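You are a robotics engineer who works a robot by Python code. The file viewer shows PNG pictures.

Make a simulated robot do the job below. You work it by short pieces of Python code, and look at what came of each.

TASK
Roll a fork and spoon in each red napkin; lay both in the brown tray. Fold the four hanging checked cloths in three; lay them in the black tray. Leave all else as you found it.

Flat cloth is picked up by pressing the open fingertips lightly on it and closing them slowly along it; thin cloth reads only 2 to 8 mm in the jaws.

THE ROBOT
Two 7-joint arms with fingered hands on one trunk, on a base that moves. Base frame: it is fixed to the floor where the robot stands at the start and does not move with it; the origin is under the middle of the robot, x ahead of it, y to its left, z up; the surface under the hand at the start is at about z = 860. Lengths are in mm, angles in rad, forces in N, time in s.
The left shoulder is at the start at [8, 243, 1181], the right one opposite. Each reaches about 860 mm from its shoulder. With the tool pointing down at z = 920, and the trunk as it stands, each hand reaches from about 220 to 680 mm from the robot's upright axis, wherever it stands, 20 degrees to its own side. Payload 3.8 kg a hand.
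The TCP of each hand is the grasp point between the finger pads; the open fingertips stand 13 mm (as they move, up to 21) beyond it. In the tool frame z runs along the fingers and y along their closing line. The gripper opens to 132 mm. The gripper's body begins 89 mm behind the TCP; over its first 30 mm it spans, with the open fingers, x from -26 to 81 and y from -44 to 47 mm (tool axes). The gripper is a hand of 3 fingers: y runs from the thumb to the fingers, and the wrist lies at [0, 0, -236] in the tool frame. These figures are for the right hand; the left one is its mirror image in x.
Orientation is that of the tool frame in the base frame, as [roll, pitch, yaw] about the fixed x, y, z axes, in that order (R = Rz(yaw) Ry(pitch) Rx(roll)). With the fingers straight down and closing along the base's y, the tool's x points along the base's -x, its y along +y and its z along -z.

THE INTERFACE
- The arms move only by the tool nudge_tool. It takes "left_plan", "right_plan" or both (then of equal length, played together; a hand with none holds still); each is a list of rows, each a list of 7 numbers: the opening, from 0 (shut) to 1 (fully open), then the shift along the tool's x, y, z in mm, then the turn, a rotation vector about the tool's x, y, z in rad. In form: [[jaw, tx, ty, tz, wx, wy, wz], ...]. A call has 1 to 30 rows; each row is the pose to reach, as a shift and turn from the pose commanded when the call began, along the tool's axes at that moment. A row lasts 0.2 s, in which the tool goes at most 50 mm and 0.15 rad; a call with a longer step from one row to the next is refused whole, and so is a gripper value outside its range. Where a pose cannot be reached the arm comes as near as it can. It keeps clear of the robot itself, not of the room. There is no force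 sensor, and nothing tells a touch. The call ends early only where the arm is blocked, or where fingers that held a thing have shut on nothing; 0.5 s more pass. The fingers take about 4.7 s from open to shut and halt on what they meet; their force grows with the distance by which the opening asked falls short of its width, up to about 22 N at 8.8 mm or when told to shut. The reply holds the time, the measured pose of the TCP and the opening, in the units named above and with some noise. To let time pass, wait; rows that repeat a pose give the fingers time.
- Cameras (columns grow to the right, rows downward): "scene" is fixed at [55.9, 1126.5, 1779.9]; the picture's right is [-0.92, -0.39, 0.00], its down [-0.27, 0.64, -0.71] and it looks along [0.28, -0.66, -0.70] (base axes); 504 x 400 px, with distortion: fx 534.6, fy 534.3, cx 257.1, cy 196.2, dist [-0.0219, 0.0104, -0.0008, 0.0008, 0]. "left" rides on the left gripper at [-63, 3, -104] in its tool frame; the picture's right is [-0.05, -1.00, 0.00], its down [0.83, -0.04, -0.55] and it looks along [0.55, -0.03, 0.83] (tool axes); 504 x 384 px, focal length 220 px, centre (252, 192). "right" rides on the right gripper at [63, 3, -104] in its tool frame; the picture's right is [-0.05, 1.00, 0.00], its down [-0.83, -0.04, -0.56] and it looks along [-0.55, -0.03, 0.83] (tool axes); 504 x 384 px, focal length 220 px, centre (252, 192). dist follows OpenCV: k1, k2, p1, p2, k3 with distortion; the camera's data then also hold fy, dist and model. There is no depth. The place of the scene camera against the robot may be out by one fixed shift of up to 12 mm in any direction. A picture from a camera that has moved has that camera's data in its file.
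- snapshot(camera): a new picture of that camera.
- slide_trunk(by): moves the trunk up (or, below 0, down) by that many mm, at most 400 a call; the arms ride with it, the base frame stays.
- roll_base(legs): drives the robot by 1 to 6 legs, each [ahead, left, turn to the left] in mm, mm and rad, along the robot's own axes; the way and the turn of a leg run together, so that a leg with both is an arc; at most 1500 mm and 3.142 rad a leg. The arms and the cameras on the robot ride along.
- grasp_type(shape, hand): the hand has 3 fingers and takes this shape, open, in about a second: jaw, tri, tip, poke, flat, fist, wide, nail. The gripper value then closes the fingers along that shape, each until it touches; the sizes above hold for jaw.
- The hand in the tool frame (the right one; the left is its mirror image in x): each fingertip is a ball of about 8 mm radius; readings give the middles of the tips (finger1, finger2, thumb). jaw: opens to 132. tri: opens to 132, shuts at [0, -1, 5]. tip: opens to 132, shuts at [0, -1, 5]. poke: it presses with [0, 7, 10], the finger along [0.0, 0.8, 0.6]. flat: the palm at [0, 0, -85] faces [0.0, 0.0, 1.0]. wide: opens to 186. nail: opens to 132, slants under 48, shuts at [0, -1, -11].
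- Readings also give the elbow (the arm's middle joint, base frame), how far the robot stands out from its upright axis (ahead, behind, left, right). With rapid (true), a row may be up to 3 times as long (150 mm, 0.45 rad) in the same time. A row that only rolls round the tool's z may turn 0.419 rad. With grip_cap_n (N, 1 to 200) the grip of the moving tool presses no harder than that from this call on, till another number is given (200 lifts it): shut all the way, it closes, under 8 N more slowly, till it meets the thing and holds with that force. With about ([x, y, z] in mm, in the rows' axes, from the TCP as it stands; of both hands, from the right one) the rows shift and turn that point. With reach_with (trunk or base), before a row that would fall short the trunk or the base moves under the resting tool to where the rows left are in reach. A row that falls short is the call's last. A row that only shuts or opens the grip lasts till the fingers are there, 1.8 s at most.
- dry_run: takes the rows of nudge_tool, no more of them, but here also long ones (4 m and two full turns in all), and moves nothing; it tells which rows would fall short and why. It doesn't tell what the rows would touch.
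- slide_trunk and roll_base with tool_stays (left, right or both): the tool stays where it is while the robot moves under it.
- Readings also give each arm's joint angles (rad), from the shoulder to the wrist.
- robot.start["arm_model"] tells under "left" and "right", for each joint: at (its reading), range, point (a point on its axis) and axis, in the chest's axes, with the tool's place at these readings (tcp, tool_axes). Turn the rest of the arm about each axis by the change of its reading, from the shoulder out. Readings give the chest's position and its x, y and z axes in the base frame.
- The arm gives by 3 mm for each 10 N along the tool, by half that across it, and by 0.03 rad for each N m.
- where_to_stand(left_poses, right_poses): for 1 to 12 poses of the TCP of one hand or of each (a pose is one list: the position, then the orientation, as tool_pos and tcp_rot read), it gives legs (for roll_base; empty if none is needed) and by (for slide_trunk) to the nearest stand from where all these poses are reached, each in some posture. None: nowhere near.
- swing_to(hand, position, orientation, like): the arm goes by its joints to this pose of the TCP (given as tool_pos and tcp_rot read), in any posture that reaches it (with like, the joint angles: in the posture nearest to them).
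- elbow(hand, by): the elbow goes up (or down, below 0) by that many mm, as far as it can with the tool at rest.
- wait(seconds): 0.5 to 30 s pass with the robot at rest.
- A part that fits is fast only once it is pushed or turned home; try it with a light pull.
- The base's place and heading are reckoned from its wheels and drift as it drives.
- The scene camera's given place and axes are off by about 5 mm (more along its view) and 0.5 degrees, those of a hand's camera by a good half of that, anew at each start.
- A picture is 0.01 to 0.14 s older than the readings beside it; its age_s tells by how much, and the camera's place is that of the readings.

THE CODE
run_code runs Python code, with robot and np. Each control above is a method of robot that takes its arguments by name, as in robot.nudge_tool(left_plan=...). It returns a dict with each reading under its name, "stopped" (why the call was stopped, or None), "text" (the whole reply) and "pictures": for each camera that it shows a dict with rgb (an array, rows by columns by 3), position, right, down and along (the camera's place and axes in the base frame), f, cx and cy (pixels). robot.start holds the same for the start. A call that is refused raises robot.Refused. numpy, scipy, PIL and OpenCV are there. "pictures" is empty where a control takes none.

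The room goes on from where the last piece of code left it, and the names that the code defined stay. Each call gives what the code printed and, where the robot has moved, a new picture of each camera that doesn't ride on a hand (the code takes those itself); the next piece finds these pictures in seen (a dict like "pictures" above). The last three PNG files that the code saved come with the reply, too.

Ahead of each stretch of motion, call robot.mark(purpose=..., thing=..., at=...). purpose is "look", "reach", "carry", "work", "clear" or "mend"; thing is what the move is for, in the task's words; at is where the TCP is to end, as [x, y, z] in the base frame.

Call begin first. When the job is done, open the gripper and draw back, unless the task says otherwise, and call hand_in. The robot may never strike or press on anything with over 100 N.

Request:
begin()

```text
The code runs in /workdir/runs/start0.
clock: 0.0
left_tool_pos: [311.2, 408.4, 1059.5]
left_tcp_rot: [3.142, 0.0, -3.136]
left_finger_gap: 131.9
left_shape: jaw
left_fingertips: [[-11.7, 73.6, 5.2], [12.5, 73.9, 4.3], [-0.2, -74.5, 3.6]]
left_joint angles: [0.309, 1.768, 0.079, 2.087, -1.272, 1.689, -0.949]
left_elbow: [54.1, 555.1, 1252.0]
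right_tool_pos: [367.8, 5.0, 1066.9]
right_tcp_rot: [-3.138, -0.007, 3.138]
right_finger_gap: 131.9
right_shape: jaw
right_fingertips: [[12.0, 73.9, 5.1], [-12.5, 74.3, 5.6], [-0.1, -74.8, 4.1]]
right_joint angles: [1.869, 0.667, -1.262, 1.798, 1.85, -1.595, -0.028]
right_elbow: [332.1, -290.9, 1288.9]
trunk travel left (down, up): [-482.0, 0.0]
robot x, y, heading: [-3.3, -1.5, -0.004]
stands out: [420.0, 280.0, 630.0, 340.0]
chest position: [-18.1, -0.1, 1183.4]
chest axes: [[0.9927, 0.0, -0.121], [0.0, 1.0, 0.0], [0.121, 0.0, 0.9927]]
at 0 s; pictures: scene
```

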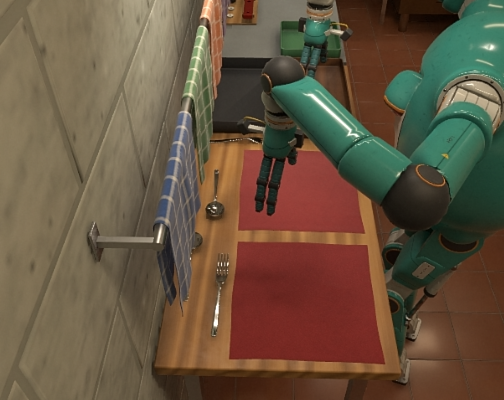

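```python
from PIL import Image
import cv2, json
print({k:(v if k not in('pictures','text') else '...') for k,v in robot.start.items()})
P={}
for c in ['scene','left','right']:
    r=robot.snapshot(camera=c)
    p=r['pictures'][c]; P[c]=p
    print({k:v for k,v in p.items() if k!='rgb'})
    Image.fromarray(p['rgb']).resize((1008,int(p['rgb'].shape[0]*2)),Image.LANCZOS).save(f'{c}.png')
```

```text
{'stopped': None, 'text': '...', 'clock': 0.0, 'left_tool_pos': [311.2, 408.4, 1059.5], 'left_tcp_rot': [3.142, 0.0, -3.136], 'left_finger_gap': 131.9, 'left_shape': 'jaw', 'left_fingertips': [[-11.7, 73.6, 5.2], [12.5, 73.9, 4.3], [-0.2, -74.5, 3.6]], 'left_joint angles': [0.309, 1.768, 0.079, 2.087, -1.272, 1.689, -0.949], 'left_elbow': [54.1, 555.1, 1252.0], 'right_tool_pos': [367.8, 5.0, 1066.9], 'right_tcp_rot': [-3.138, -0.007, 3.138], 'right_finger_gap': 131.9, 'right_shape': 'jaw', 'right_fingertips': [[12.0, 73.9, 5.1], [-12.5, 74.3, 5.6], [-0.1, -74.8, 4.1]], 'right_joint angles': [1.869, 0.667, -1.262, 1.798, 1.85, -1.595, -0.028], 'right_elbow': [332.1, -290.9, 1288.9], 'trunk travel left (down, up)': [-482.0, 0.0], 'robot x, y, heading': [-3.3, -1.5, -0.004], 'stands out': [420.0, 280.0, 630.0, 340.0], 'chest position': [-18.1, -0.1, 1183.4], 'chest axes': [[0.9927, 0.0, -0.121], [0.0, 1.0, 0.0], [0.121, 0.0, 0.9927]], 'pictures': '...', 'arm_model': {'left': {'at': [0.30962, 1.76872, 0.07784, 2.08672, -1.27182, 1.69, -0.94963], 'range': [[-1.15192, 2.96706], [-0.40143, 2.56563], [-2.56563, 2.56563], [0.03491, 2.51327], [-2.86234, 2.86234], [-2.00713, 2.00713], [-3.00197, 3.00197]], 'point': [[20.0, 173.9, 0.0], [26.2, 242.6, 0.9], [29.2, 337.3, 20.4], [63.6, 555.2, 76.5], [153.2, 524.3, 107.6], [313.1, 408.2, 151.4], [319.8, 408.2, 96.8]], 'axis': [[0.0, -0.9553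, -0.2955], [0.9525, -0.09, 0.2911], [-0.0311, -0.9791, -0.2012], [0.3762, 0.1751, -0.9098], [-0.7901, 0.5735, -0.2164], [0.5732, 0.8164, 0.0704], [-0.1215, -0.0003, 0.9926]], 'slides': [False, False, False, False, False, False, False], 'tcp': [341.8, 408.3, -83.2], 'tool_axes': [[-0.9926, -0.0054, -0.1215], [-0.0054, 1.0, -0.0004], [0.1215, 0.0003, -0.9926]]}, 'right': {'at': [1.86907, 0.66584, -1.2617, 1.79839, 1.84987, -1.59541, -0.02845], 'range': [[-1.15192, 2.96706], [-0.40143, 2.56563], [-2.56563, 2.56563], [0.03491, 2.51327], [-2.86234, 2.86234], [-2.00713, 2.00713], [-3.00197, 3.00197]], 'point': [[20.0, -173.9, 0.0], [39.5, -235.1, 25.2], [125.8, -260.3, 60.8], [334.3, -290.6, 147.1], [364.3, -196.5, 160.8], [370.1, 5.7, 165.8], [376.4, 5.5, 111.1]], 'axis': [[0.0, -0.9553, 0.2955], [0.2939, -0.2825, -0.9132], [0.8926, -0.2607, 0.3679], [-0.3839, -0.0117, 0.9233], [0.0288, 0.9993, 0.0247], [0.993, -0.0314, 0.1142], [0.1142, -0.0033, -0.9935]], 'slides': [False, False, False, False, False, False, False], 'tcp': [397.1, 4.9, -69.0], 'tool_axes': [[-0.9935, 0.0029, -0.1142], [0.0033, 1.0, -0.003], [0.1142, -0.0033, -0.9935]]}}}
{'position': array([  55.9, 1126.5, 1779.9]), 'right': array([-0.9209, -0.3899,  0.    ]), 'down': array([-0.2731,  0.6449, -0.7138]), 'along': array([ 0.2783, -0.6573, -0.7003]), 'f': 534.6, 'cx': 257.1, 'cy': 196.2, 'fy': 534.3, 'dist': array([-0.0219,  0.0104, -0.0008,  0.0008,  0.    ]), 'model': 'radial', 'age_s': 0.051}
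{'position': array([ 374.2,  411.4, 1162.9]), 'right': array([ 5.690e-02, -9.984e-01, -9.000e-04]), 'down': array([-0.8314, -0.0479,  0.5535]), 'along': array([-0.5527, -0.0308, -0.8328]), 'f': 220.5, 'cx': 252.0, 'cy': 192.0, 'age_s': 0.047}
{'position': array([ 306.8,    9.5, 1171.7]), 'right': array([ 0.0552,  0.9985, -0.003 ]), 'down': array([ 0.8336, -0.0444,  0.5506]), 'along': array([ 0.5497, -0.0328, -0.8348]), 'f': 220.5, 'cx': 252.0, 'cy': 192.0, 'age_s': 0.05}
at 0 s; pictures: scene.png, left.png, right.png
```

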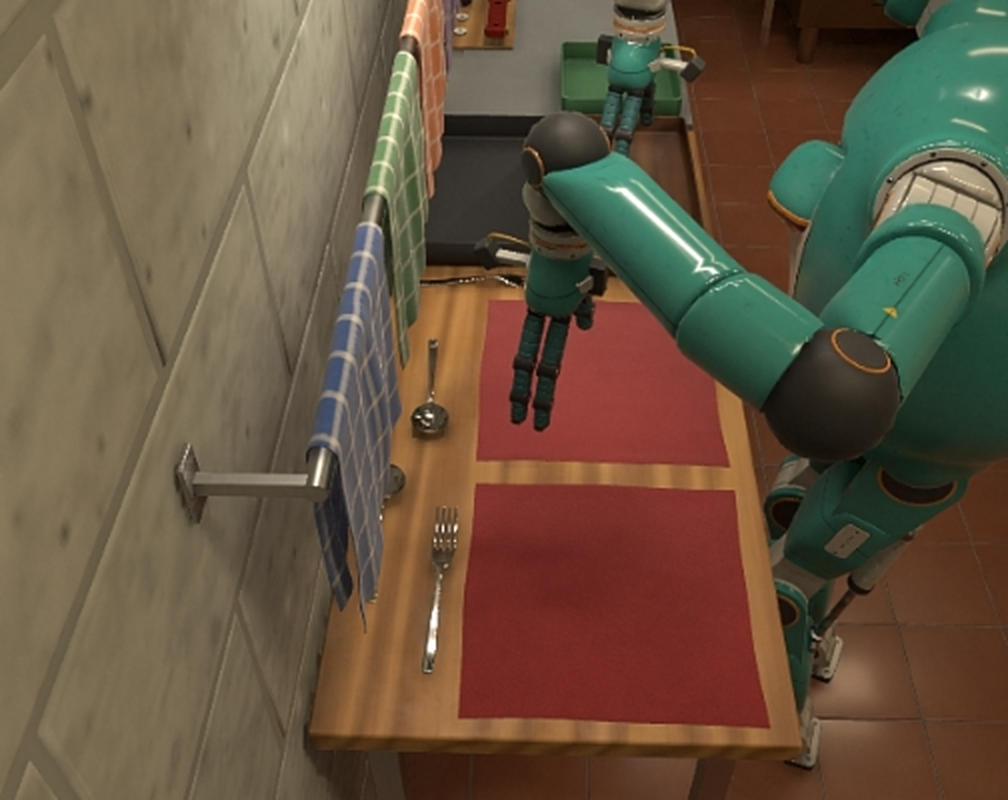

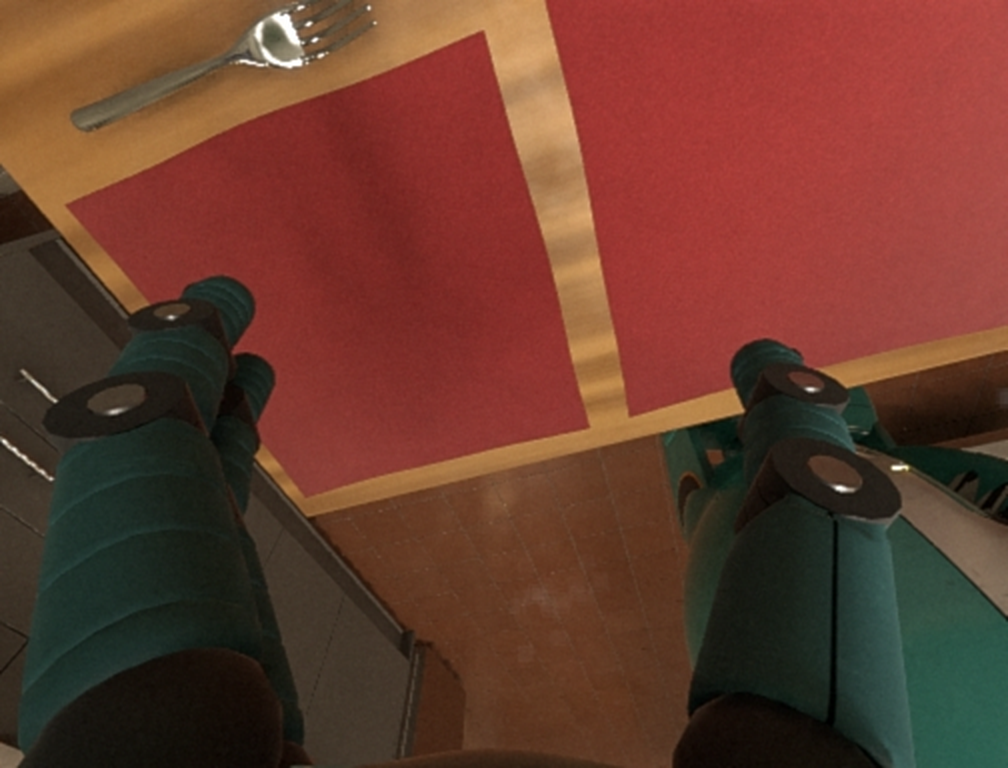

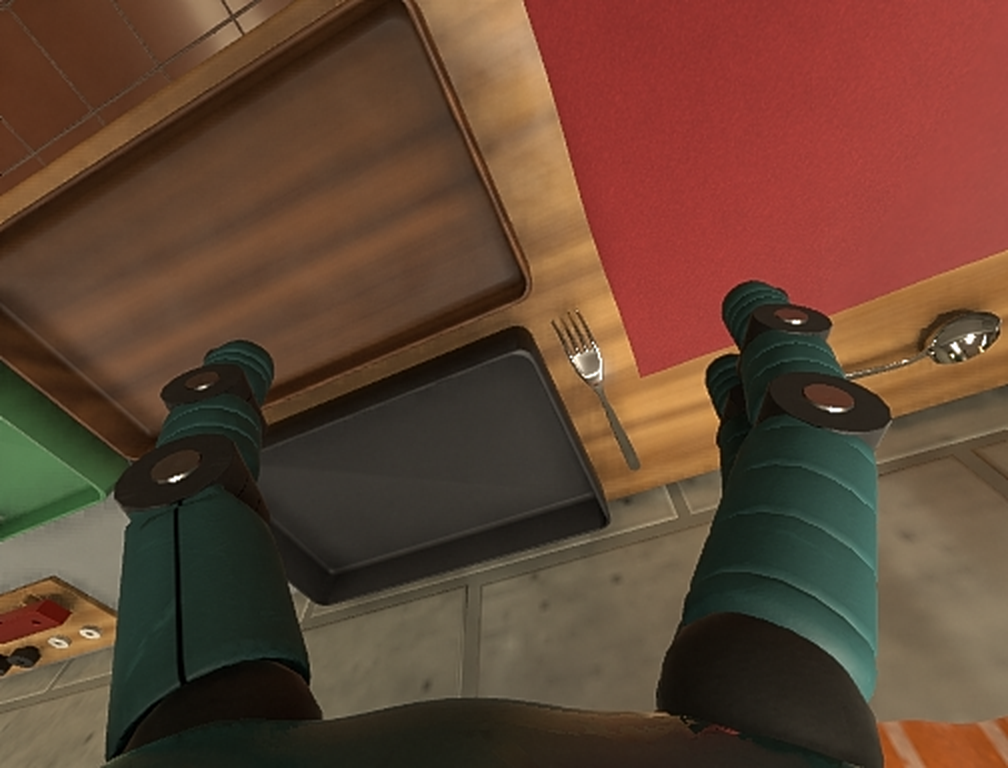

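```python
from scipy.spatial.transform import Rotation as Rot
np.set_printoptions(precision=1,suppress=True,linewidth=150)
def ray(p,u,v):
    fx=p['f']; fy=p.get('fy',fx)
    x=(u-p['cx'])/fx; y=(v-p['cy'])/fy
    if p.get('dist') is not None:
        K=np.array([[fx,0,p['cx']],[0,fy,p['cy']],[0,0,1]])
        x,y=cv2.undistortPoints(np.array([[[u,v]]],float),K,np.array(p['dist'],float))[0,0]
    d=x*np.array(p['right'])+y*np.array(p['down'])+np.array(p['along'])
    return np.array(p['position'],float),d/np.linalg.norm(d)
def hit(p,u,v,z=860):
    o,d=ray(p,u,v); return o+d*(z-o[2])/d[2]
def proj(p,X):
    X=np.atleast_2d(np.array(X,float))-p['position']
    x=X@p['right'];y=X@p['down'];z=X@p['along']
    x=x/z;y=y/z
    if p.get('dist') is not None:
        k1,k2,p1,p2,k3=p['dist'];r2=x*x+y*y
        f=1+k1*r2+k2*r2**2+k3*r2**3
        x,y=x*f+2*p1*x*y+p2*(r2+2*x*x),y*f+p1*(r2+2*y*y)+2*p2*x*y
    return np.stack([x*p['f']+p['cx'],y*p.get('fy',p['f'])+p['cy']],-1),z
def tri(obs):
    A=np.zeros((3,3));b=np.zeros(3);rs=[]
    for p,u,v in obs:
        o,d=ray(p,u,v);M=np.eye(3)-np.outer(d,d);A+=M;b+=M@o;rs.append((o,M))
    X=np.linalg.solve(A,b);return X,[round(float(np.linalg.norm(M@(X-o))),1) for o,M in rs]
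def h2(c): return (c+0.5)/2-0.5
S,L,R_=P['scene'],P['left'],P['right']
def t2(*obs): return tri([(p,h2(u),h2(v)) for p,u,v in obs])
print('nap1 far-left',t2((S,459,717),(L,66,205)))
print('nap1 far-right',t2((S,475,484),(L,485,31)))
print('nap1 near-right',t2((S,734,490),(L,590,428)))
print('nap1 near-left',t2((S,769,727),(L,304,497)))
print('nap2 near-left',t2((S,729,466),(L,629,416)))
print('nap2 far-right',t2((S,489,300),(R_,639,377)))
print('table near-left',t2((S,801,748),(L,308,516)))
print('fork handle end',t2((S,427,671),(L,75,121)))
for n,(u,v) in dict(n1fl=(459,717),n1fr=(475,484),n1nr=(734,490),n1nl=(769,727),n2nl=(729,466),n2fl=(476,460),n2fr=(489,300),tnl=(801,748),tfl=(310,735)).items(): print(n,hit(S,h2(u),h2(v)))
```

```text
nap1 far-left (array([298.2, 687.3, 865.8]), [0.2, 0.2])
nap1 far-right (array([400.7, 423.6, 870. ]), [1.0, 1.0])
nap1 near-right (array([134.2, 321.4, 867.4]), [3.5, 3.5])
nap1 near-left (array([ 31.1, 587. , 865.7]), [2.8, 2.8])
nap2 near-left (array([148.7, 289.8, 867.5]), [4.2, 4.2])
nap2 far-right (array([519. , 111.5, 856.6]), [5.3, 5.3])
table near-left (array([ -2.1, 592.1, 860.3]), [1.5, 1.5])
fork handle end (array([346.3, 656.8, 868.9]), [0.2, 0.2])
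n1fl [300.  684.5 860. ]
n1fr [405.4 416.1 860. ]
n1nr [133.4 310.7 860. ]
n1nl [ 29.  581.2 860. ]
n2nl [147.9 277.7 860. ]
n2fl [419.5 382.5 860. ]
n2fr [523.1 111.8 860. ]
tnl [ -3.1 590.5 860. ]
tfl [419.6 755.4 860. ]
at 0 s; pictures: none, as the robot has not moved
```

```python
TH=np.radians(21.4)
EX=np.array([np.cos(TH),np.sin(TH),0]);EY=np.array([-np.sin(TH),np.cos(TH),0]);EZ=np.array([0,0,1.])
RT=np.stack([EX,EY,EZ],1)
def T2B(p): return RT@np.array(p,float)
def B2T(p): return RT.T@np.array(p,float)
def ortho(p,xr,yr,z=862,s=1.0,grid=50,name=None):
    # picture: up = +X(table), left=+Y(table)
    xs=np.arange(xr[1],xr[0],-1/s);ys=np.arange(yr[1],yr[0],-1/s)
    Y,X=np.meshgrid(ys,xs)
    W=np.stack([X.ravel(),Y.ravel(),np.full(X.size,z)],1)@RT.T
    uv,zz=proj(p,W);uv[zz<=1]=-10
    uv=uv.reshape(X.shape+(2,)).astype(np.float32)
    im=cv2.remap(np.ascontiguousarray(p['rgb']),uv[...,0],uv[...,1],cv2.INTER_CUBIC)
    if grid:
        ov=im.copy()
        for x in np.arange(np.ceil(xr[0]/grid)*grid,xr[1],grid):
            r=int(round((xr[1]-x)*s));cv2.line(ov,(0,r),(im.shape[1],r),(255,255,255),1)
        for y in np.arange(np.ceil(yr[0]/grid)*grid,yr[1],grid):
            c=int(round((yr[1]-y)*s));cv2.line(ov,(c,0),(c,im.shape[0]),(255,255,255),1)
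        im=cv2.addWeighted(im,.78,ov,.22,0)
        for x in np.arange(np.ceil(xr[0]/grid)*grid,xr[1],grid):
            r=int(round((xr[1]-x)*s));cv2.putText(im,str(int(x)),(2,r-2),0,.4,(255,255,0),1)
        for y in np.arange(np.ceil(yr[0]/grid)*grid,yr[1],grid):
            c=int(round((yr[1]-y)*s));cv2.putText(im,str(int(y)),(c+2,12),0,.4,(0,255,255),1)
    if name: Image.fromarray(im).save(name)
    return im
ortho(S,(150,750),(-800,620),z=864,name='o_s.png');ortho(L,(150,750),(-100,620),z=864,s=1.3,name='o_l.png');ortho(R_,(150,750),(-800,300),z=864,s=1.2,name='o_r.png');
print(B2T(S['position']))
```

```text
[ 463.1 1028.4 1779.9]
at 0 s; pictures: o_s.png, o_l.png, o_r.png
```

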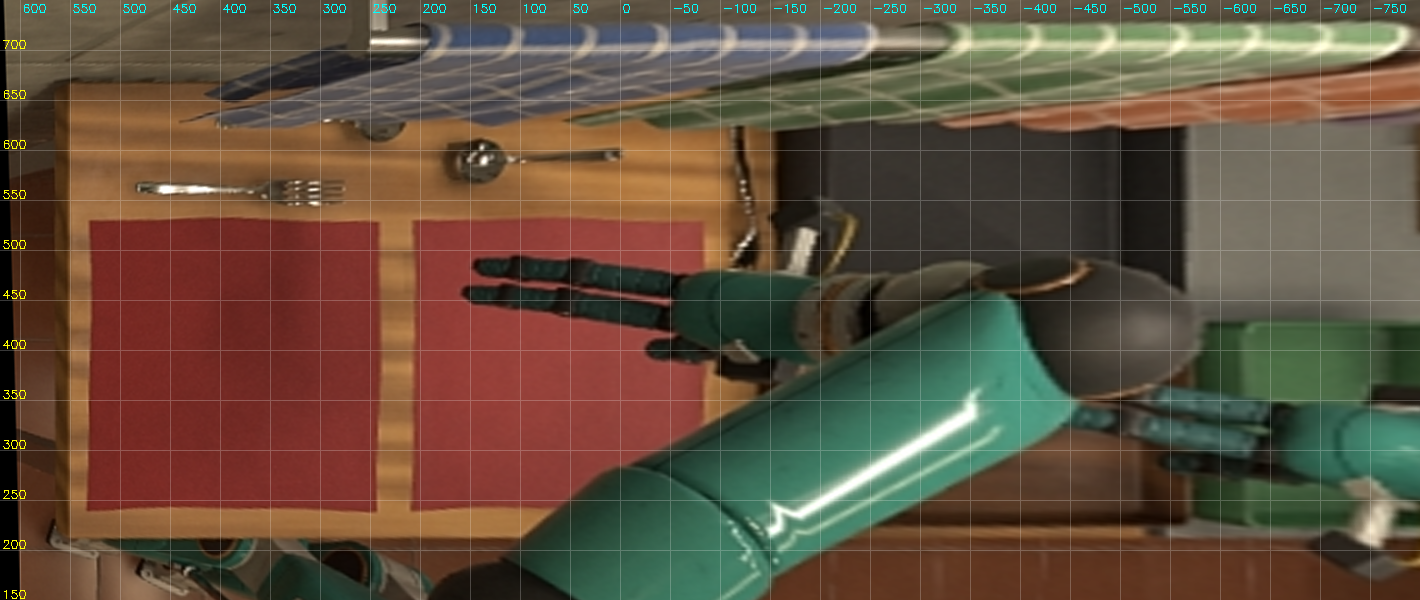

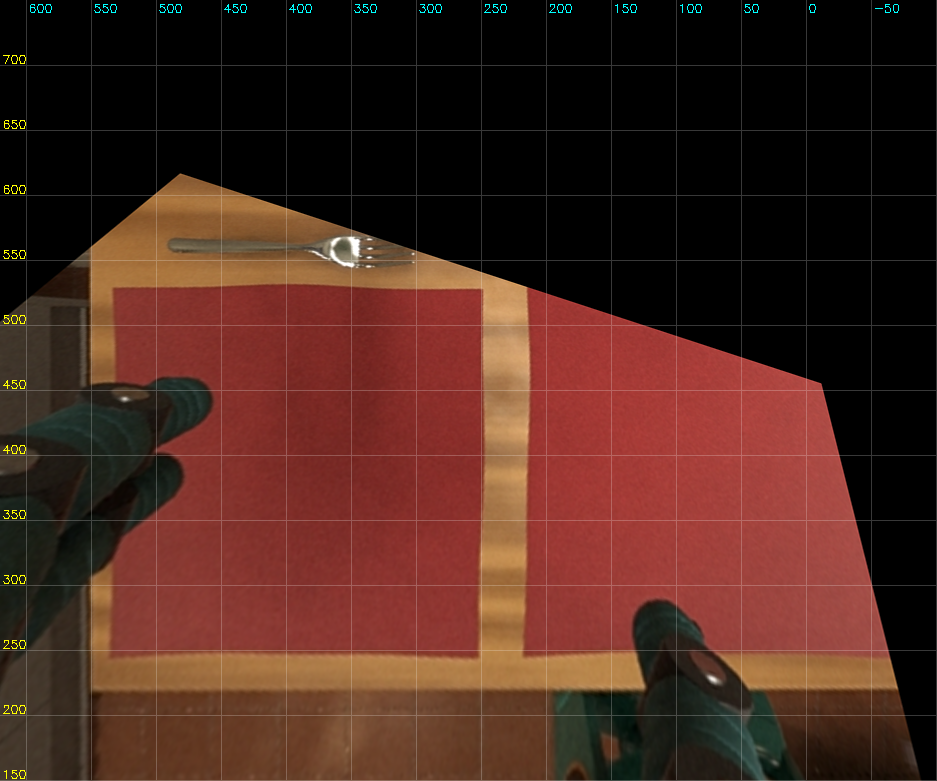

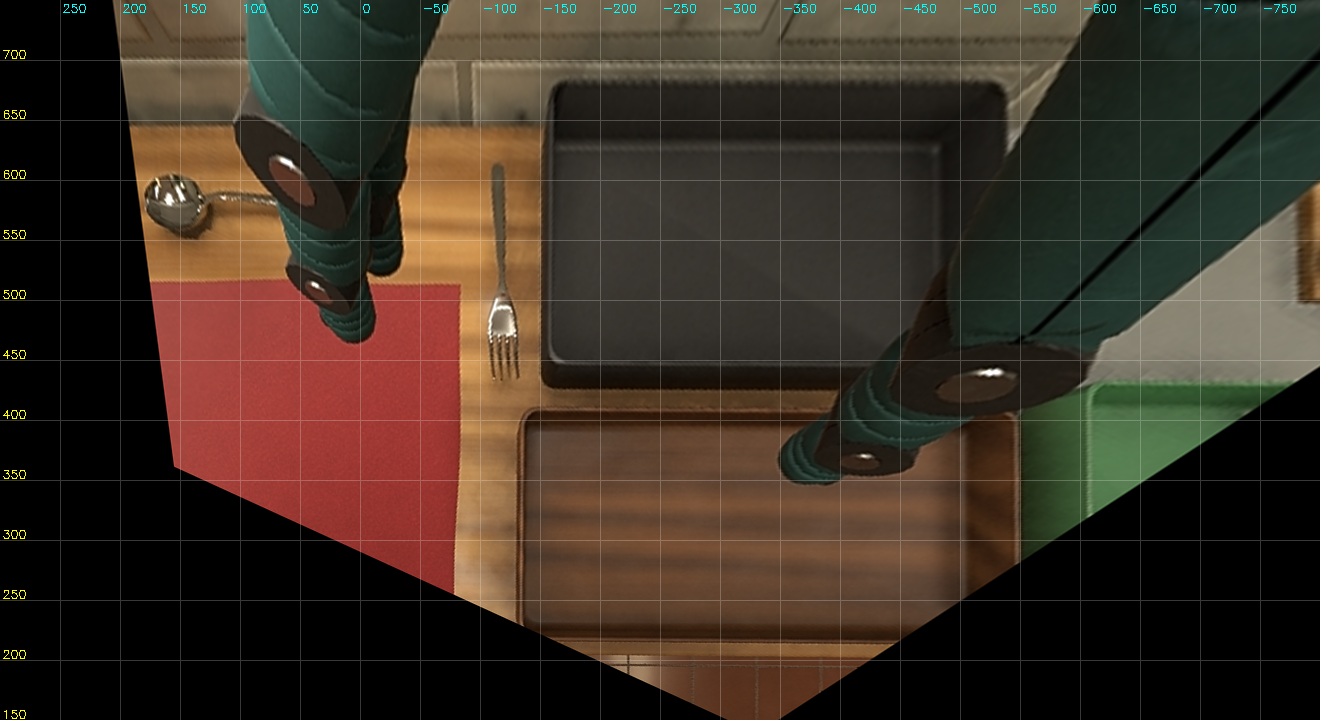

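```python
for u,v in [(890,722),(950,722),(1000,722)]:
    o,d=ray(R_,h2(u),h2(v));o=B2T(o);d=B2T(d)
    for x in (560,580,600): print(u,v,o+d*(x-o[0])/d[0])
def hitx(p,u,v,x):
    o,d=ray(p,u,v);o=B2T(o);d=B2T(d);return o+d*(x-o[0])/d[0]
for x in (580,590,600):
  print(x,[ (n,hitx(S,h2(u),h2(v),x)) for n,(u,v) in dict(railend=(319,487),bluetopL=(322,447),bluetopR=(368,226),greenL=(377,190),greenR=(404,52),orL=(410,37)).items()])
for x in (670,690,710): print('plate',hitx(S,h2(187),h2(483),x))
for x in (570,580,590): print(x,[ (n,hitx(S,h2(u),h2(v),x)) for n,(u,v) in dict(blueBL=(366,630),blueBR=(401,412),greenBL=(405,368),greenBR=(428,225),orBL=(431,200),orBR=(444,108)).items()])
Image.fromarray(S['rgb'][0:340,130:290]).resize((640,1360),Image.BICUBIC).save('a.png')
Image.fromarray(S['rgb'][200:400,350:504]).resize((770,1000),Image.BICUBIC).save('b.png')
```

```text
890 722 [ 560.   -46.9 1093.7]
890 722 [ 580.   -42.8 1087.9]
890 722 [ 600.   -38.6 1082.2]
950 722 [ 560.   -26.7 1096.6]
950 722 [ 580.   -21.1 1091. ]
950 722 [ 600.   -15.5 1085.5]
1000 722 [ 560.   -11.  1098.8]
1000 722 [ 580.    -4.2 1093.4]
1000 722 [ 600.     2.6 1088. ]
580 [('railend', array([ 580. ,  651.9, 1335.6])), ('bluetopL', array([ 580. ,  632.4, 1346.6])), ('bluetopR', array([ 580. ,  428.1, 1348.5])), ('greenL', array([ 580. ,  379.1, 1345. ])), ('greenR', array([ 580. ,  182.4, 1352.4])), ('orL', array([ 580. ,  136.5, 1343.5]))]
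590 [('railend', array([ 590. ,  619.7, 1297.6])), ('bluetopL', array([ 590. ,  598.5, 1309.5])), ('bluetopR', array([ 590. ,  376.8, 1311.6])), ('greenL', array([ 590. ,  323.6, 1307.8])), ('greenR', array([ 590. ,  110. , 1315.8])), ('orL', array([ 590. ,   60.2, 1306.1]))]
600 [('railend', array([ 600. ,  587.5, 1259.6])), ('bluetopL', array([ 600. ,  564.6, 1272.4])), ('bluetopR', array([ 600. ,  325.4, 1274.7])), ('greenL', array([ 600. ,  268. , 1270.6])), ('greenR', array([ 600. ,   37.7, 1279.2])), ('orL', array([ 600. ,  -16.1, 1268.8]))]
plate [ 670.   617.1 1295.6]
plate [ 690.   577.4 1248.7]
plate [ 710.   537.6 1201.9]
570 [('blueBL', array([ 570. ,  644.8, 1185.1])), ('blueBR', array([ 570. ,  432.7, 1171.4])), ('greenBL', array([ 570. ,  393. , 1182.4])), ('greenBR', array([ 570. ,  179. , 1171.7])), ('orBL', array([ 570. ,  141.9, 1175.3])), ('orBR', array([ 570. ,  -32.2, 1178.2]))]
580 [('blueBL', array([ 580. ,  609. , 1129.5])), ('blueBR', array([ 580. ,  377. , 1114.5])), ('greenBL', array([ 580. ,  333.5, 1126.5])), ('greenBR', array([ 580. ,   99.6, 1114.8])), ('orBL', array([ 580. ,   58.9, 1118.7])), ('orBR', array([ 580. , -131.4, 1121.9]))]
590 [('blueBL', array([ 590. ,  573.1, 1073.9])), ('blueBR', array([ 590. ,  321.3, 1057.6])), ('greenBL', array([ 590. ,  274.1, 1070.6])), ('greenBR', array([ 590. ,   20.1, 1058. ])), ('orBL', array([ 590. ,  -24. , 1062.2])), ('orBR', array([ 590. , -230.5, 1065.6]))]
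at 0 s; pictures: a.png, b.png
```

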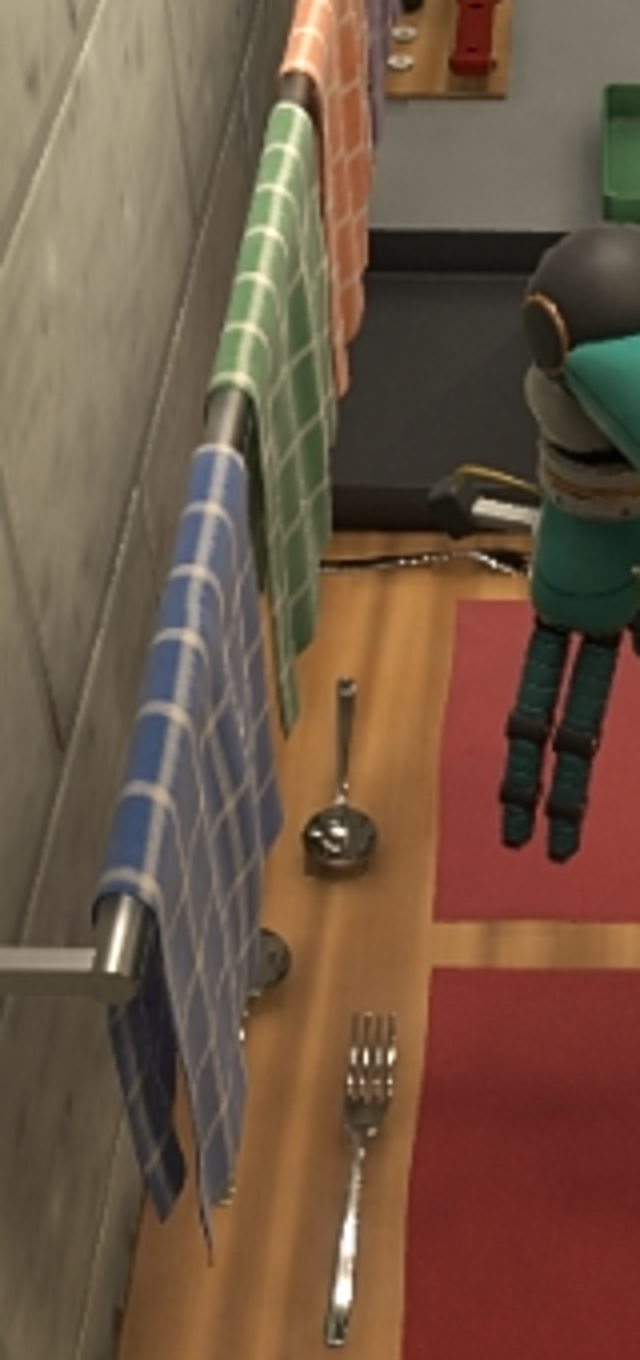

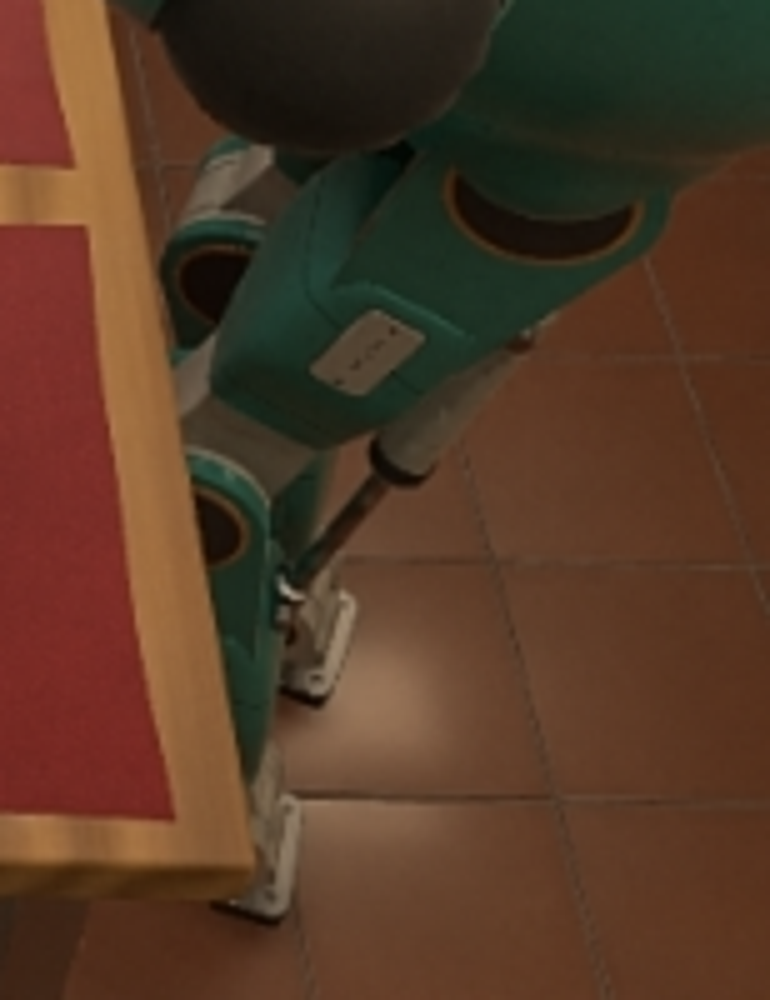

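```python
ST={'r':robot.start}
def rpy2R(r): return Rot.from_euler('xyz',r).as_matrix()
def meas(h,r=None):
    r=r or ST['r']; return B2T(r[h+'_tool_pos']), RT.T@rpy2R(r[h+'_tcp_rot'])
CMD={h:meas(h) for h in('left','right')}; JAW={'left':1.0,'right':1.0}
def sync(h=None):
    for k in ([h] if h else ('left','right')): CMD[k]=meas(k)
def ori(a,lx=0,ly=0):
    """tool z down, tool y at angle a (deg, table frame); wrist leans by lx deg toward +X, ly deg toward +Y"""
    a=np.radians(a);y=np.array([np.cos(a),np.sin(a),0]);z=np.array([0,0,-1.]);R=np.stack([np.cross(y,z),y,z],1)
    return Rot.from_rotvec([0,np.radians(lx),0]).as_matrix()@Rot.from_rotvec([-np.radians(ly),0,0]).as_matrix()@R
def base(r=None):
    r=r or ST['r'];b=r['robot x, y, heading'];p=B2T([b[0],b[1],0]);return p[0],p[1],b[2]-TH
def show(r=None,tips=True):
    r=r or ST['r']
    if r.get('stopped'): print('STOPPED',r['stopped'])
    for h in('left','right'):
        p,R=meas(h,r);e=np.degrees(Rot.from_matrix(CMD[h][1].T@R).magnitude())
        print(h,p,'err',p-CMD[h][0],round(e,1),'gap',r[h+'_finger_gap'],'q',[round(x,2) for x in r[h+'_joint angles']],'elb',B2T(r[h+'_elbow']))
        if tips: print('   tips',r[h+'_fingertips'])
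    print('t',r['clock'],'base',[round(float(x),3) for x in base(r)],'chest',B2T(r['chest position']))
def mark(purpose,thing,at): robot.mark(purpose=purpose,thing=thing,at=[round(float(x),1) for x in T2B(at)])
from scipy.interpolate import PchipInterpolator
def plan(W,v=40,w=0.12,ease=True,nmin=1):
    """W: {hand:[(p,R,jaw),...]} same length; smooth path through waypoints, returns {hand:[(p,R,jaw)]} per row"""
    K=len(next(iter(W.values())));seq={}
    for h,ws in W.items():
        p,R=CMD[h];j=JAW[h];s=[(p,R,j)]
        for wp in ws:
            wp=list(wp)+[None]*(3-len(wp))
            p=p if wp[0] is None else np.array(wp[0],float);R=R if wp[1] is None else wp[1];j=j if wp[2] is None else wp[2]
            s.append((p,R,j))
        seq[h]=s
    vs=np.broadcast_to(v,K)
    d=[max(1e-3,max(max(np.linalg.norm(s[i+1][0]-s[i][0])/vs[i],Rot.from_matrix(s[i][1].T@s[i+1][1]).magnitude()/w) for s in seq.values())) for i in range(K)]
    t=np.r_[0,np.cumsum(d)]
    n=max(nmin,int(np.ceil(t[-1]+(1.0 if ease and t[-1]>3 else 0))))
    while True:
        if ease and n>3:
            inc=np.ones(n);inc[0]=.55;inc[-1]=.45;u=np.cumsum(inc)/inc.sum()*t[-1]
        else: u=np.arange(1,n+1)/n*t[-1]
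        u[-1]=t[-1];out={};ok=True
        for h,s in seq.items():
            Pp=PchipInterpolator(t,np.array([x[0] for x in s]))(u) if K>1 else s[0][0]+np.outer(u/t[-1],s[1][0]-s[0][0])
            J=np.interp(u,t,[x[2] for x in s]);Rs=[]
            for uu in u:
                i=min(K-1,np.searchsorted(t,uu,side='right')-1);f=(uu-t[i])/(t[i+1]-t[i])
                Rs.append(s[i][1]@Rot.from_rotvec(f*Rot.from_matrix(s[i][1].T@s[i+1][1]).as_rotvec()).as_matrix())
            out[h]=list(zip(Pp,Rs,J))
            pp,RR=CMD[h]
            for p,R,_ in out[h]:
                if np.linalg.norm(p-pp)>49 or Rot.from_matrix(RR.T@R).magnitude()>.145: ok=False
                pp,RR=p,R
        if ok: return out
        n+=1
def torows(h,ps):
    p0,R0=CMD[h]
    return [[float(np.clip(j,0,1))]+[float(x) for x in R0.T@(p-p0)]+[float(x) for x in Rot.from_matrix(R0.T@R).as_rotvec()] for p,R,j in ps]
def play(out,**kw):
    n=len(next(iter(out.values())));k=int(np.ceil(n/30));m=int(np.ceil(n/k))
    for i in range(0,n,m):
        r=robot.nudge_tool(**{h+'_plan':torows(h,ps[i:i+m]) for h,ps in out.items()},**kw);ST['r']=r
        for h,ps in out.items():
            p,R,j=ps[i:i+m][-1];CMD[h]=(np.array(p),R);JAW[h]=float(j)
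        if r.get('stopped'):
            print('STOPPED',r['stopped']);print(r['text']);return r
    return r
def go(left=None,right=None,v=40,w=0.12,ease=True,nmin=1,dry=False,**kw):
    W={h:x for h,x in(('left',left),('right',right)) if x}
    out=plan(W,v,w,ease,nmin)
    if dry:
        n=len(next(iter(out.values())));idx=np.unique(np.round(np.linspace(0,n-1,min(n,30))).astype(int))
        r=robot.dry_run(**{h+'_plan':torows(h,[ps[i] for i in idx]) for h,ps in out.items()});print(n,'rows;',r['text'][:900]);return r
    return play(out,**kw)
def grip(left=None,right=None,n=1,**kw):
    return play({h:[(CMD[h][0],CMD[h][1],j)]*n for h,j in(('left',left),('right',right)) if j is not None},**kw)
def snap(c,name=None,s=2):
    r=robot.snapshot(camera=c);p=r['pictures'][c];P[c]=p
    if name: Image.fromarray(p['rgb']).resize((504*s,p['rgb'].shape[0]*s),Image.LANCZOS).save(name)
    return p
def drive(x,y,hd=0,**kw):
    bx,by,bh=base();d=np.array([x-bx,y-by]);dh=hd-bh;a=bh+dh/2
    k=1 if abs(dh)<1e-3 else (dh/2)/np.sin(dh/2)
    leg=[k*(np.cos(a)*d[0]+np.sin(a)*d[1]),k*(-np.sin(a)*d[0]+np.cos(a)*d[1]),dh]
    r=robot.roll_base(legs=[[float(q) for q in leg]],**kw);ST['r']=r;sync();return r
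mark('reach','fork and spoon for the right red napkin',[368,5,1067])
r=drive(-5,0);print(r['text']);show()
R0=snap('right','right.png');L0=snap('left','left.png')
```

```text
clock: 1.4
left_tool_pos: [140.8, 493.4, 1059.5]
left_tcp_rot: [-3.139, 0.001, -2.764]
left_finger_gap: 131.9
left_shape: jaw
left_fingertips: [[-11.7, 73.6, 5.2], [12.5, 73.9, 4.3], [-0.2, -74.5, 3.6]]
left_joint angles: [0.305, 1.766, 0.082, 2.086, -1.272, 1.689, -0.949]
left_elbow: [-152.0, 537.0, 1251.0]
right_tool_pos: [339.7, 138.1, 1067.0]
right_tcp_rot: [-3.136, -0.007, -2.774]
right_finger_gap: 131.9
right_shape: jaw
right_fingertips: [[12.0, 73.9, 5.1], [-12.5, 74.3, 5.6], [-0.1, -74.8, 4.1]]
right_joint angles: [1.869, 0.665, -1.262, 1.798, 1.85, -1.597, -0.028]
right_elbow: [412.8, -149.9, 1289.0]
trunk travel left (down, up): [-482.0, 0.0]
robot x, y, heading: [2.6, -2.3, 0.369]
stands out: [420.0, 280.0, 630.0, 340.0]
chest position: [-18.3, -6.4, 1183.4]
chest axes: [[0.9252, 0.3598, -0.1204], [-0.3624, 0.932, -0.0003], [0.1121, 0.0439, 0.9927]]
left [ 311.1  408.  1059.5] err [0. 0. 0.] 0.0 gap 131.9 q [0.3, 1.77, 0.08, 2.09, -1.27, 1.69, -0.95] elb [  54.4  555.4 1251. ]
   tips [[-11.7, 73.6, 5.2], [12.5, 73.9, 4.3], [-0.2, -74.5, 3.6]]
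right [ 366.7    4.6 1067. ] err [0. 0. 0.] 0.0 gap 131.9 q [1.87, 0.67, -1.26, 1.8, 1.85, -1.6, -0.03] elb [ 329.6 -290.2 1289. ]
   tips [[12.0, 73.9, 5.1], [-12.5, 74.3, 5.6], [-0.1, -74.8, 4.1]]
t 1.4 base [1.582, -3.09, -0.005] chest [ -19.4    0.7 1183.4]
at 1 s; pictures: scene, right.png, left.png
```

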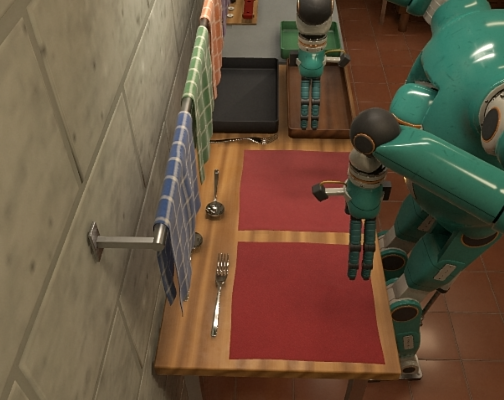

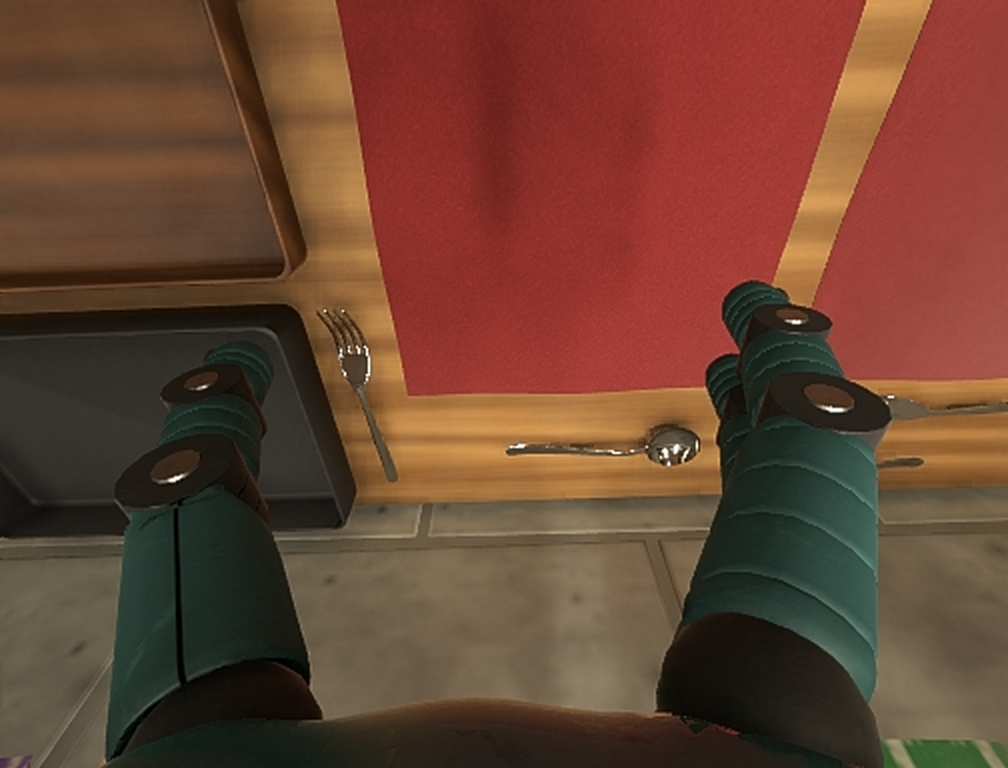

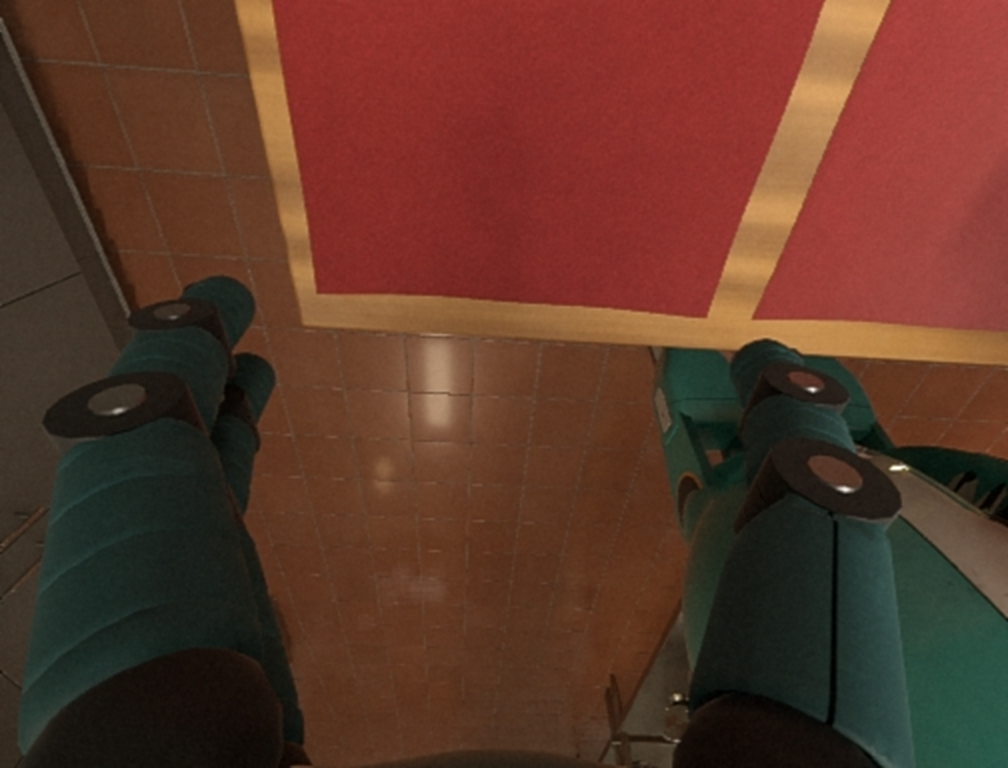

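```python
def tT(*obs):
    X,e=t2(*obs);return B2T(X),e
print('n2 far right',tT((R_,639,377),(R0,408,395)))
print('fork2 end',tT((R_,635,469),(R0,393,480)))
print('n1 nl',tT((L,304,497),(L0,317,293)))
print('n1 nr',tT((L,590,428),(L0,708,318)))
print('n2 nl',tT((L,629,416),(L0,752,319)))
print('table nl',tT((L,308,516),(L0,303,325)))
ortho(R0,(300,700),(-250,300),z=862,s=2,name='o_r.png')
Image.fromarray(np.vstack([np.array(Image.fromarray(R0['rgb'][195:245,240:360]).resize((1080,450),Image.BICUBIC)),np.array(Image.fromarray(R_['rgb'][145:205,405:504]).resize((1080,654),Image.BICUBIC))])).save('a.png')
go(right=[([520,-115,900],ori(90),0.3)],dry=True)
go(left=[([480,250,960],ori(0,-10),.3),([585,100,875],ori(0,-12,0),0.3)],dry=True)
go(left=[([480,250,960],ori(0,-10),.3),([585,100,875],ori(0,-12,25),0.3)],dry=True)
```

```text
n2 far right (array([509.2, -84.6, 870.6]), [1.1, 1.1])
fork2 end (array([ 602.1, -114.6,  875.4]), [0.8, 0.8])
n1 nl (array([246.6, 536.7, 864.6]), [1.2, 1.2])
n1 nr (array([242.6, 252. , 863. ]), [0.1, 0.1])
n2 nl (array([242.3, 217.1, 859.7]), [0.1, 0.1])
table nl (array([217.5, 553.4, 859.9]), [2.1, 2.1])
8 rows; every row is in reach
right fingertips at the last pose, as now bent (base frame): [[488.0, 147.0, 895.0], [511.0, 156.0, 895.0], [554.0, 13.0, 896.0]]
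20 rows; every row is in reach
left fingertips at the last pose, as now bent (base frame): [[581.0, 322.0, 885.0], [573.0, 344.0, 885.0], [441.0, 280.0, 855.0]]
20 rows; every row is in reach
left fingertips at the last pose, as now bent (base frame): [[581.0, 320.0, 891.0], [575.0, 341.0, 881.0], [442.0, 278.0, 856.0]]
at 1 s; pictures: scene, o_r.png, a.png
```

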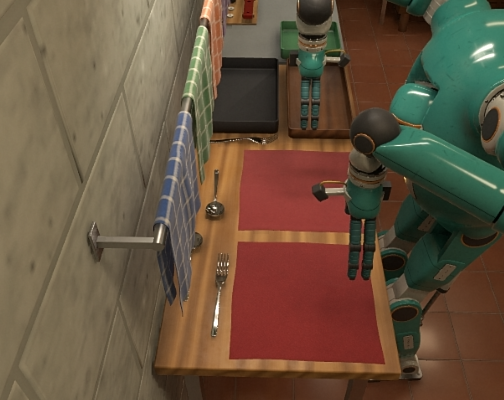

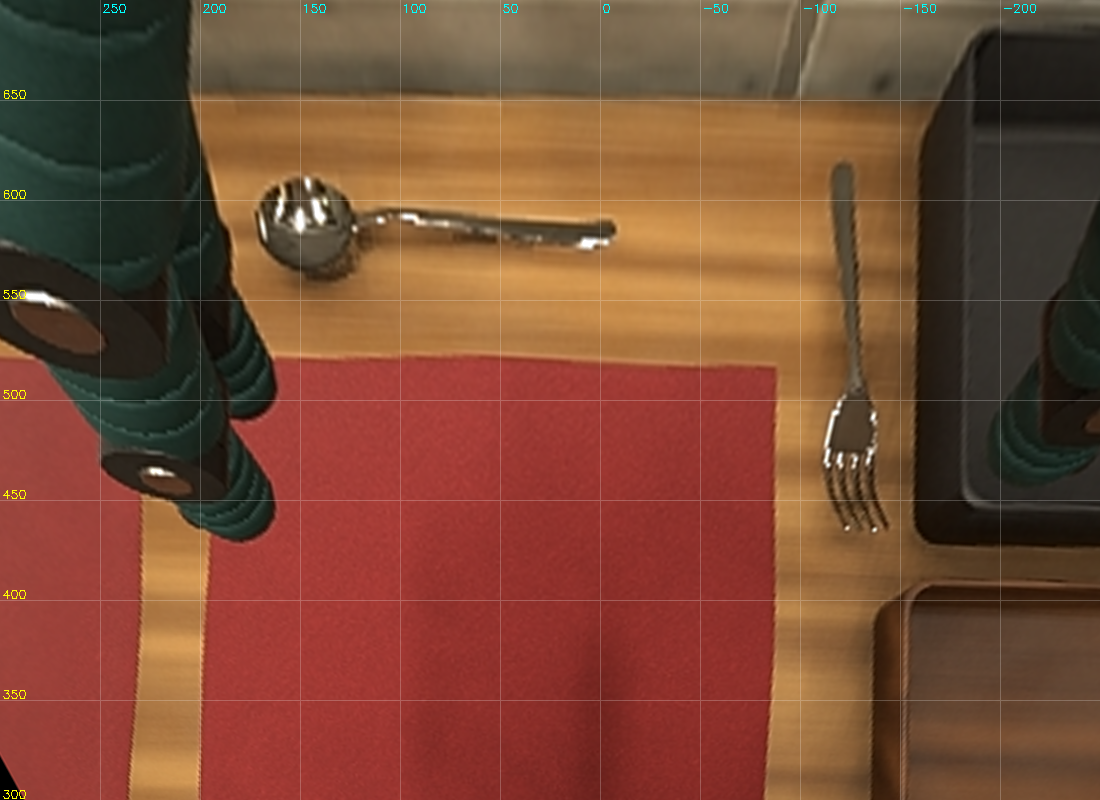

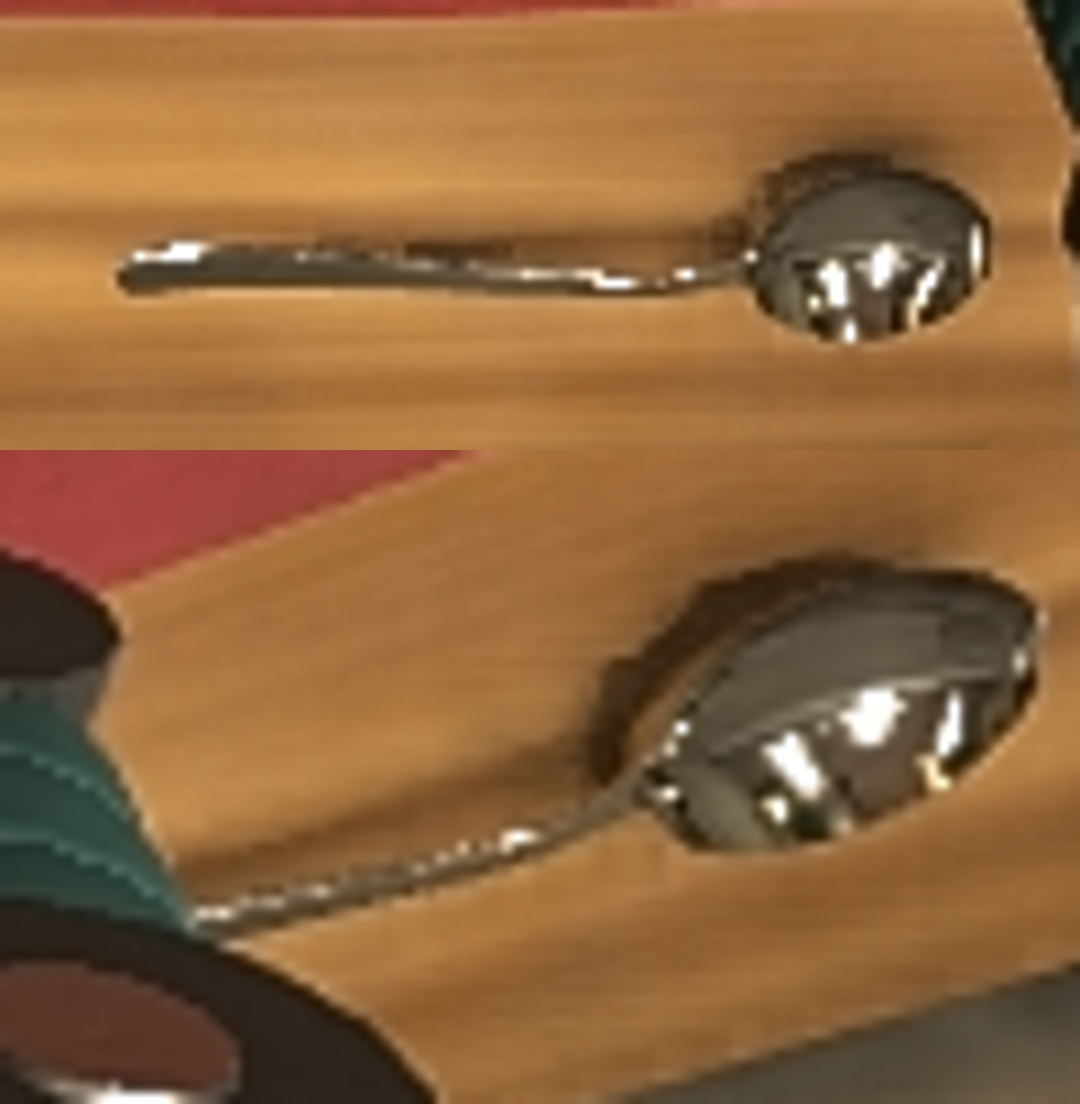

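```python
mark('reach','spoon and fork',[570,98,925])
r=go(left=[([470,230,990],ori(35,-7),.5),([568,98,925],ori(0,-12),0.2)],right=[([460,-80,1000],ori(90,0,5),.5),([515,-113,930],ori(91,0,8),0.17)],v=30,w=0.09)
show()
R1=snap('right','right.png');L1=snap('left','left.png')
```

```text
left [567.7  97.2 924.8] err [-0.3 -0.8 -0.2] 0.3 gap 25.9 q [1.38, 0.63, -1.06, 1.37, -1.96, 1.54, -2.17] elb [ 328.8  326.5 1138. ]
   tips [[-11.9, 19.7, 4.9], [12.6, 20.0, 5.4], [0.1, -19.9, 4.3]]
right [ 515.3 -113.   930.4] err [ 0.3 -0.   0.4] 0.4 gap 24.1 q [1.62, 0.66, -1.44, 1.36, 1.58, -1.54, -0.57] elb [ 336.6 -314.4 1208. ]
   tips [[11.6, 20.6, 5.3], [-12.8, 21.4, 4.7], [0.0, -18.1, 2.5]]
t 5.7 base [1.525, -2.961, -0.005] chest [ -19.9    0.5 1184.1]
at 6 s; pictures: scene, right.png, left.png
```

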